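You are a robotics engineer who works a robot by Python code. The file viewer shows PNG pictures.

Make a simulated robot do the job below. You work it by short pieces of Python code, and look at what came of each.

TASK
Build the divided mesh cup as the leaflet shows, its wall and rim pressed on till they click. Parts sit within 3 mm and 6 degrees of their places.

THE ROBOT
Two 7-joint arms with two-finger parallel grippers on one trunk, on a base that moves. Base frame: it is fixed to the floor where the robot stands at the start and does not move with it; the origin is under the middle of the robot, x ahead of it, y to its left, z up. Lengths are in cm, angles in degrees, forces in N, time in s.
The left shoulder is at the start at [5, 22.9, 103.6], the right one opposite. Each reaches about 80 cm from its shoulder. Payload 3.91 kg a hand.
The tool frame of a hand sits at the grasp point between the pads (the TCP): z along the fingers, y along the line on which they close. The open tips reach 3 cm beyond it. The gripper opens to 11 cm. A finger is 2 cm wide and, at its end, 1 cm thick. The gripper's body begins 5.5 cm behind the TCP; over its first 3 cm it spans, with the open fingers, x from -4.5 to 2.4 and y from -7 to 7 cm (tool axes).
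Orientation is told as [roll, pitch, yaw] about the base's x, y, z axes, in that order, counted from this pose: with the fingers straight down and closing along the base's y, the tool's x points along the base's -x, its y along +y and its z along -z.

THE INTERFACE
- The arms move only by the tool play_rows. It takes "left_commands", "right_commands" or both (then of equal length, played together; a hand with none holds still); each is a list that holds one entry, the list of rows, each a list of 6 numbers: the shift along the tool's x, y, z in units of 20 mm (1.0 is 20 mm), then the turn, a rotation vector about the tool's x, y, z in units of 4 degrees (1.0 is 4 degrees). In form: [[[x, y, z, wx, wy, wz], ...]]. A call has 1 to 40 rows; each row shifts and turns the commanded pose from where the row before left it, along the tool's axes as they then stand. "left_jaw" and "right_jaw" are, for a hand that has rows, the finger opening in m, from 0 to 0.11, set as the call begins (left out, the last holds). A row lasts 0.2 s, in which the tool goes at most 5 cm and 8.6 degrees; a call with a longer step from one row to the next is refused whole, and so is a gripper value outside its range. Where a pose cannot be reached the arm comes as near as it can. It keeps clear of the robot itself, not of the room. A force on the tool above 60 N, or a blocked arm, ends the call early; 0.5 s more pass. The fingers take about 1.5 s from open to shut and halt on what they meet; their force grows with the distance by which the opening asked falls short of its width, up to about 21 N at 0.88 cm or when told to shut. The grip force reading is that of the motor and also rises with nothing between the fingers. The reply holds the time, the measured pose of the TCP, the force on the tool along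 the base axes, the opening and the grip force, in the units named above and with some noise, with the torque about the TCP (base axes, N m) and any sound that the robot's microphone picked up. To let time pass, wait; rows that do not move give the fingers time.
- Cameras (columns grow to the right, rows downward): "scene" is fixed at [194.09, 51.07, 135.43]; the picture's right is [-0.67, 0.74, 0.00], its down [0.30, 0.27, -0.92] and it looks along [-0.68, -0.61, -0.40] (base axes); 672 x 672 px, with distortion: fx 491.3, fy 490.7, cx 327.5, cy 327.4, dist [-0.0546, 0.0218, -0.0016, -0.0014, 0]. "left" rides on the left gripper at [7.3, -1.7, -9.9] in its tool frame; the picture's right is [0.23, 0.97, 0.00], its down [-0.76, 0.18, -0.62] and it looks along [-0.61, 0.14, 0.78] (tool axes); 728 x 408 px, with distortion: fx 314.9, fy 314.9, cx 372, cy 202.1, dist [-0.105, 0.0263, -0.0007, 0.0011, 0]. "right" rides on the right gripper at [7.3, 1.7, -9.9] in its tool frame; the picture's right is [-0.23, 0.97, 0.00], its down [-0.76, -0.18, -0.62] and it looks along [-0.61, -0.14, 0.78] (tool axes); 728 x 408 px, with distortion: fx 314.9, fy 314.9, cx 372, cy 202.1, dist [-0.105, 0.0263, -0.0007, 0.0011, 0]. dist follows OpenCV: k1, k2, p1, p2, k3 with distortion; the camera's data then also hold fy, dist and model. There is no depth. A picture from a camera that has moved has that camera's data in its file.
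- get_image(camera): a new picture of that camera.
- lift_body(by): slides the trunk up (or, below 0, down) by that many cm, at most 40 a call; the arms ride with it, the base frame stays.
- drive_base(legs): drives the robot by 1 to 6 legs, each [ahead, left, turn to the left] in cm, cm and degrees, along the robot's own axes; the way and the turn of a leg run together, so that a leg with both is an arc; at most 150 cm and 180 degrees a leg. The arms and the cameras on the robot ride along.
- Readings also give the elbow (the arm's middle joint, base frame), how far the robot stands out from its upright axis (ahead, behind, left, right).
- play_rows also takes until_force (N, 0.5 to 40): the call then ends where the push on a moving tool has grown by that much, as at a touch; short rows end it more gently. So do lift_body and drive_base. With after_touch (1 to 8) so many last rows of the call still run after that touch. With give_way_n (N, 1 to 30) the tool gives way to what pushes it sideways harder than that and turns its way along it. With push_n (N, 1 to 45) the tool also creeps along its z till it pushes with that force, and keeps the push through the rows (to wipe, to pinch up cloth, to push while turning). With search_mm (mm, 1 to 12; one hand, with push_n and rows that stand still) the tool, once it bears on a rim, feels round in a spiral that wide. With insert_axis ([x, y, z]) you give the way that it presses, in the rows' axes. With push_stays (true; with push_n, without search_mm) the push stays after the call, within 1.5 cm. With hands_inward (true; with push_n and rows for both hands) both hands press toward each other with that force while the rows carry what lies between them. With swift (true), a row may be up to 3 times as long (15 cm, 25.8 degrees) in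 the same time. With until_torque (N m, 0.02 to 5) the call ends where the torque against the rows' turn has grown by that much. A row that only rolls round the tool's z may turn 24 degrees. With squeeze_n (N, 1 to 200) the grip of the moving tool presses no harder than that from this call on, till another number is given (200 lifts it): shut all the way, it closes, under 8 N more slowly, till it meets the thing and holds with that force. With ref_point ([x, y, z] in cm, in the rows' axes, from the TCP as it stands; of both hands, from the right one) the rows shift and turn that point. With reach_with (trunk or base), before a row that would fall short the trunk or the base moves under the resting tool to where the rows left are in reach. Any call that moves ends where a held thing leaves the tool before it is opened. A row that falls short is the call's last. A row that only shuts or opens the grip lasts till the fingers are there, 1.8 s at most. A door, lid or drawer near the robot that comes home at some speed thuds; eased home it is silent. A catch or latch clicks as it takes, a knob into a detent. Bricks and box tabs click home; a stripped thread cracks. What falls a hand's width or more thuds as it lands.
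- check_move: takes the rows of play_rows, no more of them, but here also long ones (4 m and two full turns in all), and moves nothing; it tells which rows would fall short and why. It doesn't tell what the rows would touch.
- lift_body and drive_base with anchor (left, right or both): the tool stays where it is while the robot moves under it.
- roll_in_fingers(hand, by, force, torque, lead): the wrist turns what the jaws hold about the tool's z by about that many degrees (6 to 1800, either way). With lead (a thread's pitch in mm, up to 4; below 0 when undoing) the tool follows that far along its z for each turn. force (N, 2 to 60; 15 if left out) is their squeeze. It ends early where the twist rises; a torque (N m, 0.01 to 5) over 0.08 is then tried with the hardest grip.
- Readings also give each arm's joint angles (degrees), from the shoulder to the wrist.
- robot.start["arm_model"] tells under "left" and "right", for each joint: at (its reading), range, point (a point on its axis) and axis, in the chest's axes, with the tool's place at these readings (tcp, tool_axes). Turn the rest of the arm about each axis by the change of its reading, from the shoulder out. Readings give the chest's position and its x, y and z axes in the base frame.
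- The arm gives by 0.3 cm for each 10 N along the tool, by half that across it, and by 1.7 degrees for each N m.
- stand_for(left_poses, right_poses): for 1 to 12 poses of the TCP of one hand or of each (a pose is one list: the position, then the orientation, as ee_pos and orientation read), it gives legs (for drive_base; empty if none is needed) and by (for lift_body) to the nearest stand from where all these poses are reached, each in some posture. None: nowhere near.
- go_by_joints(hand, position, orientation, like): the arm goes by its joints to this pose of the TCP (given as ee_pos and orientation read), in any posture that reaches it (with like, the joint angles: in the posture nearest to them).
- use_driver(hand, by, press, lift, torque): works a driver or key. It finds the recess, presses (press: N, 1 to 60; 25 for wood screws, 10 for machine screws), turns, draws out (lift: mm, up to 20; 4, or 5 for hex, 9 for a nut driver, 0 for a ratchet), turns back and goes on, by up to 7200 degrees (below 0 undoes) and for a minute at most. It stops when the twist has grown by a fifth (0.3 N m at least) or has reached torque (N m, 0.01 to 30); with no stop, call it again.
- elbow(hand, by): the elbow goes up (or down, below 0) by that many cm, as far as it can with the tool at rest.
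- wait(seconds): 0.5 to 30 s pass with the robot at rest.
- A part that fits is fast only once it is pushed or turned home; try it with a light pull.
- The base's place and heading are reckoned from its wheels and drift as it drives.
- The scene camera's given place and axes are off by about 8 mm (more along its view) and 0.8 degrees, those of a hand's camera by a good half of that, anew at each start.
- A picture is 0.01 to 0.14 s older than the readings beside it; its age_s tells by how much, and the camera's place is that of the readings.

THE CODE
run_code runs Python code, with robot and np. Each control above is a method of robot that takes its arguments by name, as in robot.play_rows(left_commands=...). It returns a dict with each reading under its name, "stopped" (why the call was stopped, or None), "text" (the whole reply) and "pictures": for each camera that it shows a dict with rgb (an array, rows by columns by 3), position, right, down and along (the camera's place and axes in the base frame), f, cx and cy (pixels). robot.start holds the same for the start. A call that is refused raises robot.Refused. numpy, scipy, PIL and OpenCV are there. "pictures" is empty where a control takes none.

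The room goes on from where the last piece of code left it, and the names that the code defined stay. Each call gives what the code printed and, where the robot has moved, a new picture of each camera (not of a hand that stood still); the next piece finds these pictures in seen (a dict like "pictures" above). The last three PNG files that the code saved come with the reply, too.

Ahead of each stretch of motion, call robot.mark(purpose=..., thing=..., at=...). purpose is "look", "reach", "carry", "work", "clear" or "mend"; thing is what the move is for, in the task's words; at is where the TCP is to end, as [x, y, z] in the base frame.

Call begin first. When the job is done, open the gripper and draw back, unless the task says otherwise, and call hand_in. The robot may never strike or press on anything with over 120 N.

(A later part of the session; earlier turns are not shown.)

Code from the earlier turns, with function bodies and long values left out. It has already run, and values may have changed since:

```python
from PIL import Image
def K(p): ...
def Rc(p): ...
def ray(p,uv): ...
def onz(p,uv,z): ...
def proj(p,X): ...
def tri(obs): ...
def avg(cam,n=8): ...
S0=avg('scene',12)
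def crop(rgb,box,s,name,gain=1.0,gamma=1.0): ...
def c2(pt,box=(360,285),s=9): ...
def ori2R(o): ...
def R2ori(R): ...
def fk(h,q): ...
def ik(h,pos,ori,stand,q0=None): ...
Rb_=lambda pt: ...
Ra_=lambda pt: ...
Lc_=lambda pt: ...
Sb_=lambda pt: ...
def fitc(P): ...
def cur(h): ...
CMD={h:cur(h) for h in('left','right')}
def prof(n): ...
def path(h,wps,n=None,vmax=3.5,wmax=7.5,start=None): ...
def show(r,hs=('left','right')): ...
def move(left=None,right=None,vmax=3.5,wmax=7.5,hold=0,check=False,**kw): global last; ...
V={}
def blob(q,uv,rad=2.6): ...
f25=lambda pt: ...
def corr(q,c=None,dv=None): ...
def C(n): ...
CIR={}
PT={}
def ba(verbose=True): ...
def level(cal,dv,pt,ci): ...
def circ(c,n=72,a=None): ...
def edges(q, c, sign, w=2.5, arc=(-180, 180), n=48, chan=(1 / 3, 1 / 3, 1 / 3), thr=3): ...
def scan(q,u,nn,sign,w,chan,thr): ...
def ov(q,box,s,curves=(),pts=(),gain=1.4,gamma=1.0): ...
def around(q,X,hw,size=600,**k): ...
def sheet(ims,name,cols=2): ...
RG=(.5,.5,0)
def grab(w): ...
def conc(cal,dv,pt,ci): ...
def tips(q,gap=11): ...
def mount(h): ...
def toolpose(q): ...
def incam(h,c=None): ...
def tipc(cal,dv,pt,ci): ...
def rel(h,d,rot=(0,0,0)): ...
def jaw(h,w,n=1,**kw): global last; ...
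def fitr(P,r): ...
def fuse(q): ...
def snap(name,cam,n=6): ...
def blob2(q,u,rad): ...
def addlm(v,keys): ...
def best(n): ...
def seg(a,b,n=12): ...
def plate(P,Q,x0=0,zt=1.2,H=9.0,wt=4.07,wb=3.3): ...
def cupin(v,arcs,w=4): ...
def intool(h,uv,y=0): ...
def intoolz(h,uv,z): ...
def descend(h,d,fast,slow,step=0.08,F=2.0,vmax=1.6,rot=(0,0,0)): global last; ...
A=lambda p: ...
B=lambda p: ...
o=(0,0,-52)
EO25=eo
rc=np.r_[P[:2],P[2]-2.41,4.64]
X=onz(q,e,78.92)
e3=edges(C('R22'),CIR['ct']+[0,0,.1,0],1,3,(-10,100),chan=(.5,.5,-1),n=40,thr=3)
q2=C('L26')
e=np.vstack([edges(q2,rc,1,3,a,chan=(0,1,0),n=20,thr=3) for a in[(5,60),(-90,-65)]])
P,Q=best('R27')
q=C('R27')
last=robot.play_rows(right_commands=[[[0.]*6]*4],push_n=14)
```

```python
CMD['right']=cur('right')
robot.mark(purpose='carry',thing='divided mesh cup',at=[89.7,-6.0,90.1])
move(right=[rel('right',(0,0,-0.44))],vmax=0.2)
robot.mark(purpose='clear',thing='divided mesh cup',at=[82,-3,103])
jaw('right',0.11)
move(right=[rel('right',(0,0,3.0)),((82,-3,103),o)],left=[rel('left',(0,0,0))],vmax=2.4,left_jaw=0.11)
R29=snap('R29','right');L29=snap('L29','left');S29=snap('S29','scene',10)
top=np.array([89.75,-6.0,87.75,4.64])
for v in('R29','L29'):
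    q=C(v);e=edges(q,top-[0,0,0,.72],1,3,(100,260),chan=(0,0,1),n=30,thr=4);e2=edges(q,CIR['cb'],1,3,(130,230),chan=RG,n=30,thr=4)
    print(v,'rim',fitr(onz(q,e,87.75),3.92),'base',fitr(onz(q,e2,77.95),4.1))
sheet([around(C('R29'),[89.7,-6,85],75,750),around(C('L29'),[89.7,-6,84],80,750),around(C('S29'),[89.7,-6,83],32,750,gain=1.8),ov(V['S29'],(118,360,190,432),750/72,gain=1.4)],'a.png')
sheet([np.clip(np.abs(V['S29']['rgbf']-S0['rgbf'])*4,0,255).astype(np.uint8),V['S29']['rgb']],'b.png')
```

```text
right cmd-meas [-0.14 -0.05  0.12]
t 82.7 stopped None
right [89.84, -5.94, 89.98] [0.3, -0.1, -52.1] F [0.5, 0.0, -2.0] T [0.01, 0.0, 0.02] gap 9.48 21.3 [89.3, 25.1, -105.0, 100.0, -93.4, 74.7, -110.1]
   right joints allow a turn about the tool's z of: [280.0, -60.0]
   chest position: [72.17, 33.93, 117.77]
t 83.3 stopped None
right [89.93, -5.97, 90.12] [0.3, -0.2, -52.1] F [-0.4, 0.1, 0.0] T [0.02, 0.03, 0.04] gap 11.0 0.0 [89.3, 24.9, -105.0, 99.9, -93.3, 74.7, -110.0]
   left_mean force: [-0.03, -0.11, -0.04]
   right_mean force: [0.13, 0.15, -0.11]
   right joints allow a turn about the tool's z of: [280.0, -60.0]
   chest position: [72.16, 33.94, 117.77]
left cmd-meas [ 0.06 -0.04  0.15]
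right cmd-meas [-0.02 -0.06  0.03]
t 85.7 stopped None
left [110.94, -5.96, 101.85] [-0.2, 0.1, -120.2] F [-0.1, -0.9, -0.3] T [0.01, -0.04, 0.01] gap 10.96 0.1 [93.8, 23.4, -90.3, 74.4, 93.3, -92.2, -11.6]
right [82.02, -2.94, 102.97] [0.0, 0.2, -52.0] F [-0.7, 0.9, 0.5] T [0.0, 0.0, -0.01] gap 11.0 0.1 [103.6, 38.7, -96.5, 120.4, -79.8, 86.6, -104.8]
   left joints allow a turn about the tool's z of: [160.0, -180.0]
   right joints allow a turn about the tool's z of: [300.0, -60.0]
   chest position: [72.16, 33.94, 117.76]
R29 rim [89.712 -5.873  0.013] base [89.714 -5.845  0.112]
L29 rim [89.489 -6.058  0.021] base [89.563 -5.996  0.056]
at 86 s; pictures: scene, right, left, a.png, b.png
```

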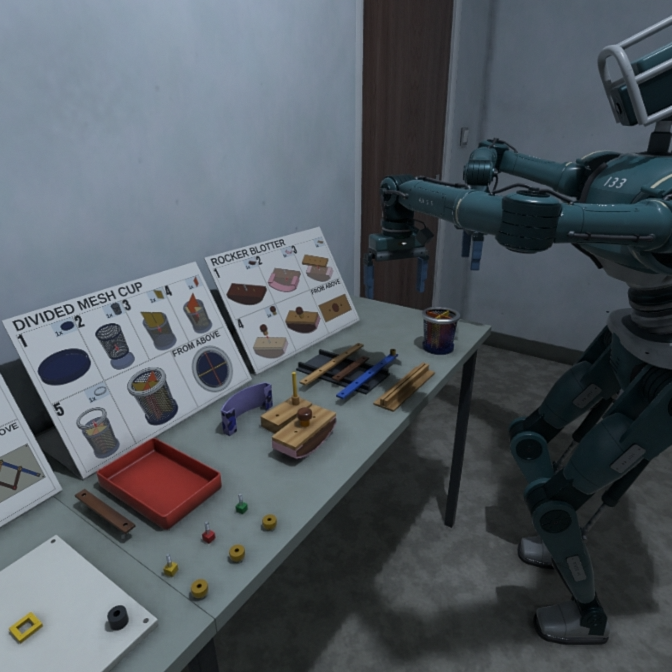

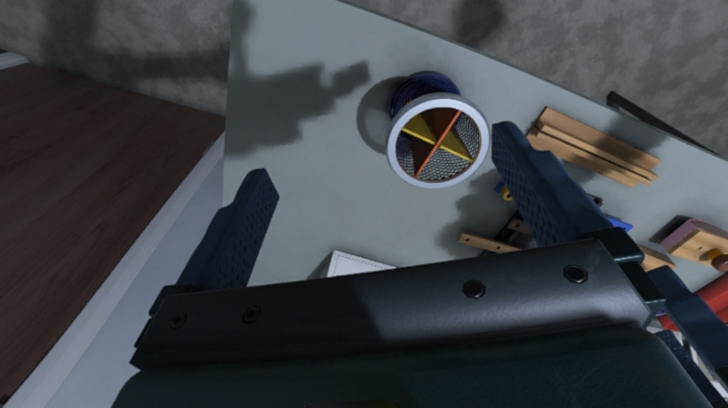

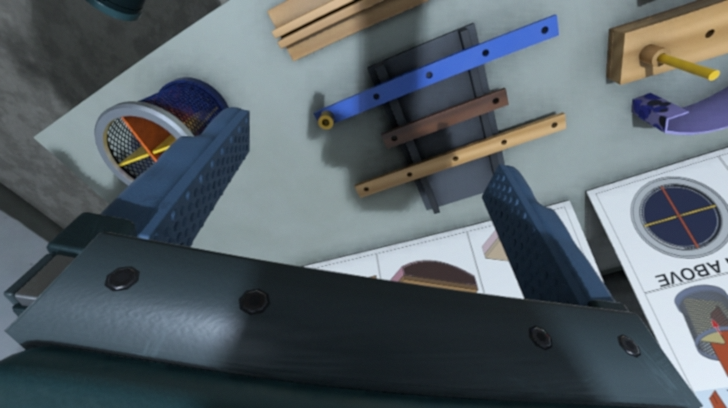

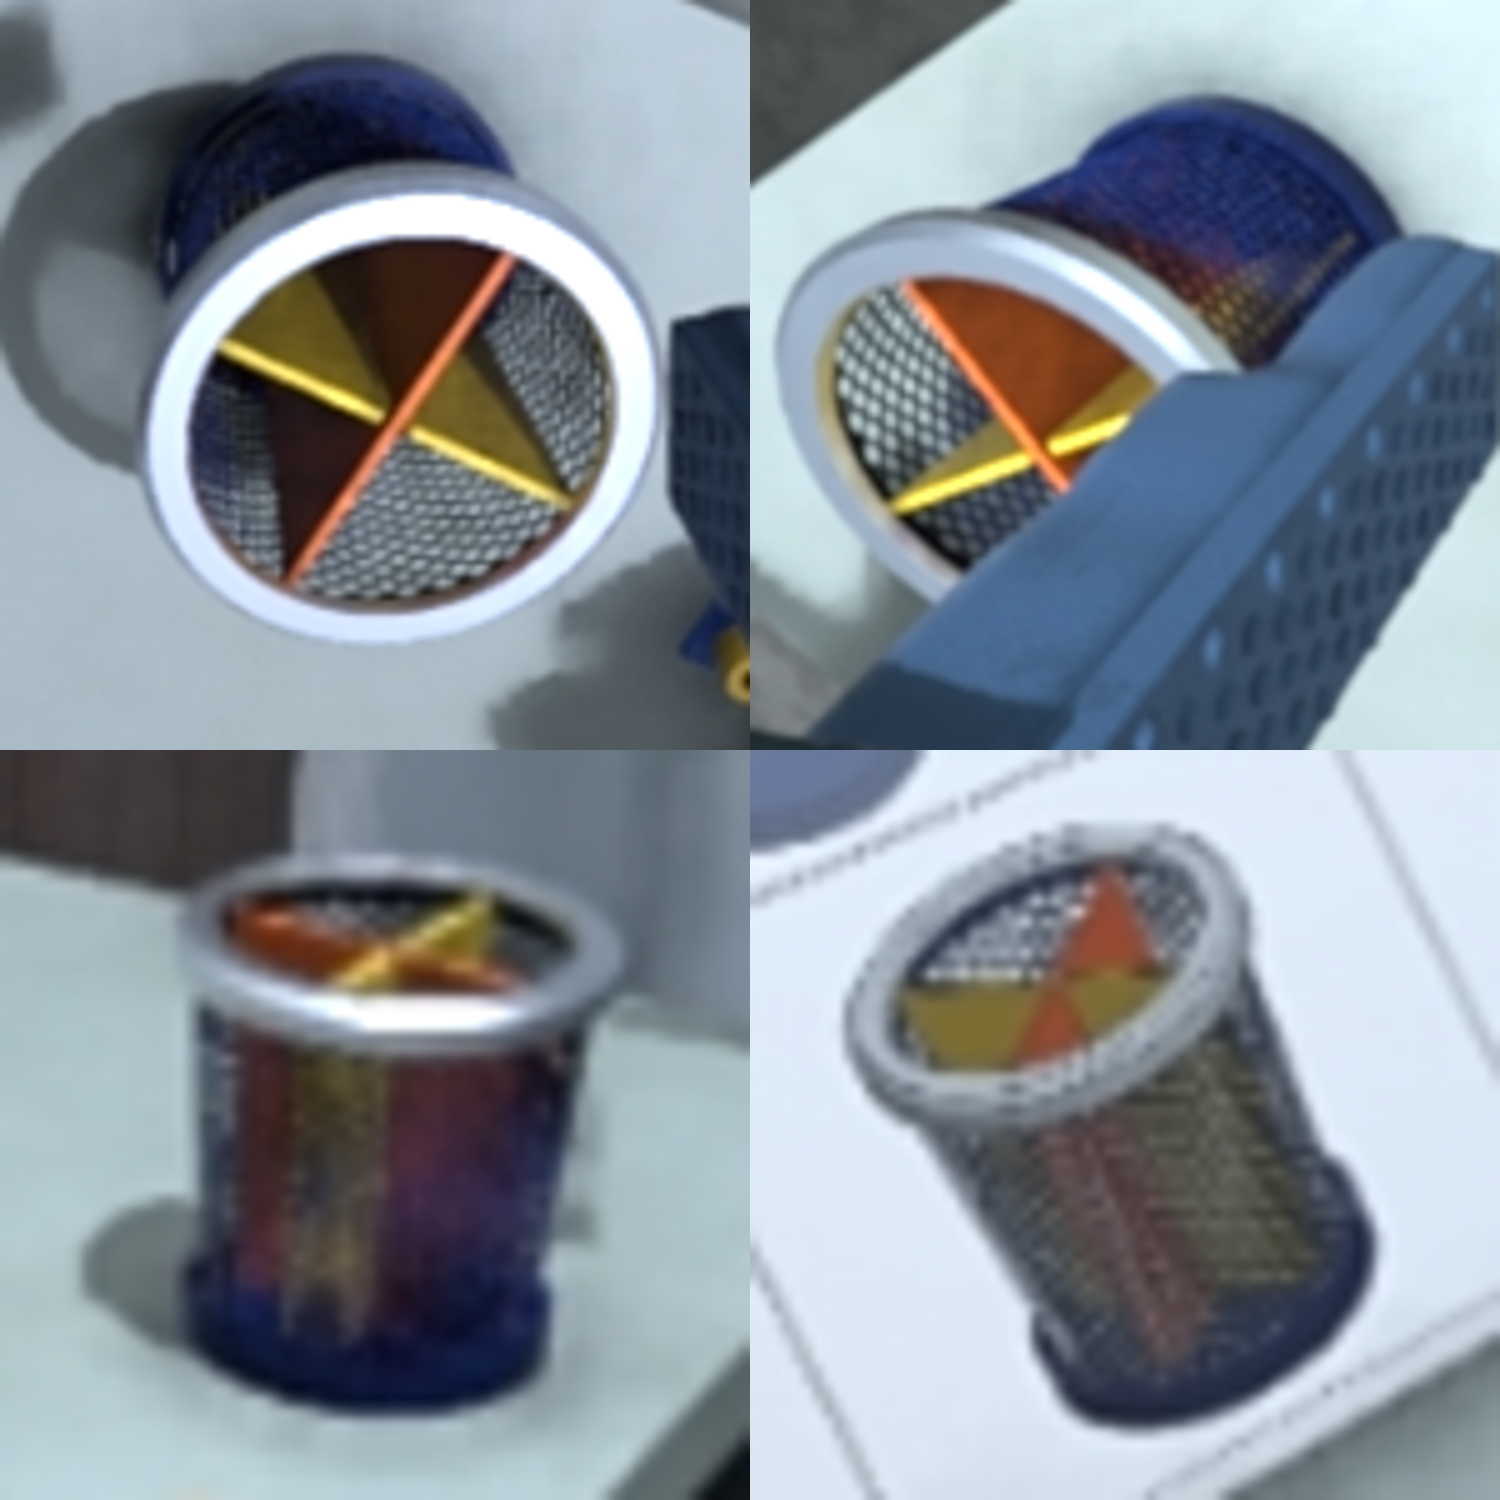

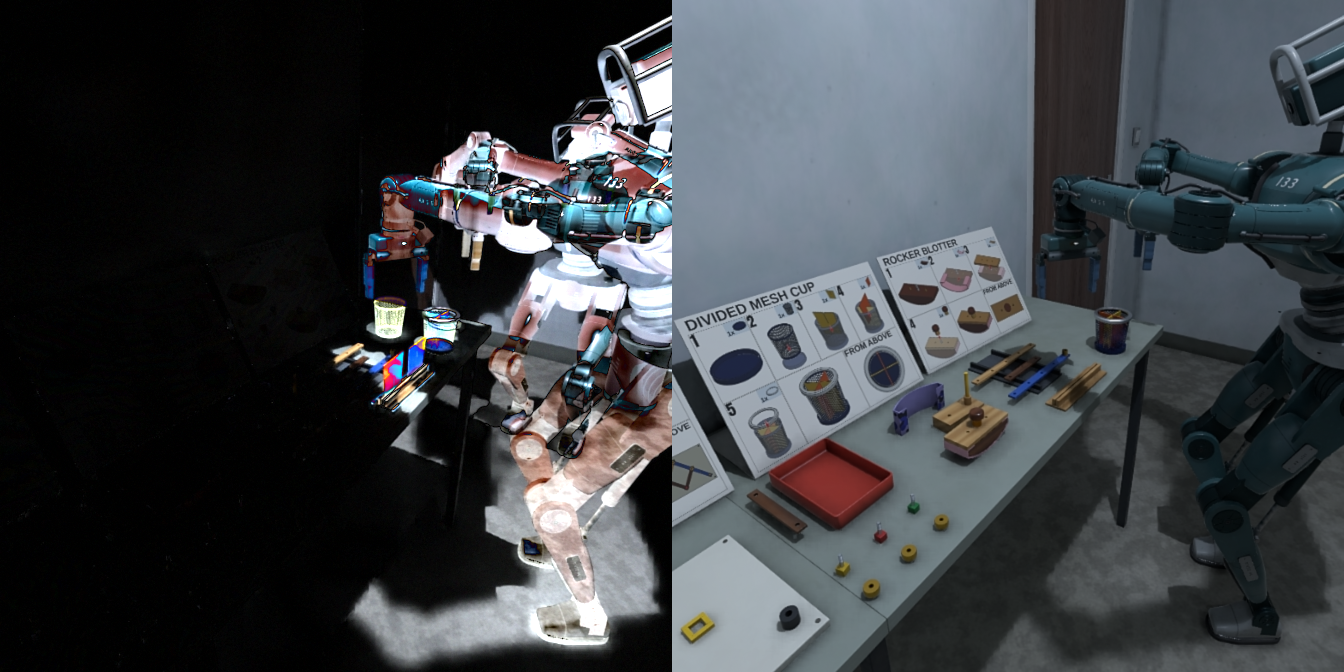

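```python
q=C('R29');u=proj(q,[89.7,-6,85])[0].round().astype(int);D=lambda p:c2(p,(u[0]-75,u[1]-75),5)
X=onz(q,[D(p) for p in[(222,345),(568,503),(512,260),(289,584),(396,423)]],87.4)
a=lambda v:np.degrees(np.arctan2(v[1],v[0]))
print('cross',X[4],'angle',a(X[2]-X[3])-a(X[1]-X[0]))
Rk=onz(C('L20'),[(553,76),(581,7),(720,107)],78.38);print('rack corner now',Rk[1],'was',PT['r0'],'dir',a(Rk[2]-Rk[0]))
```

```text
cross [89.582 -5.747 87.4  ] angle 89.23499561380763
rack corner now [102.357   0.783  78.38 ] was [102.556   0.325  78.375] dir 6.555385605784046
at 86 s; pictures: none, as the robot has not moved
```

Request:
hand_in()

```text
Handed in.
```

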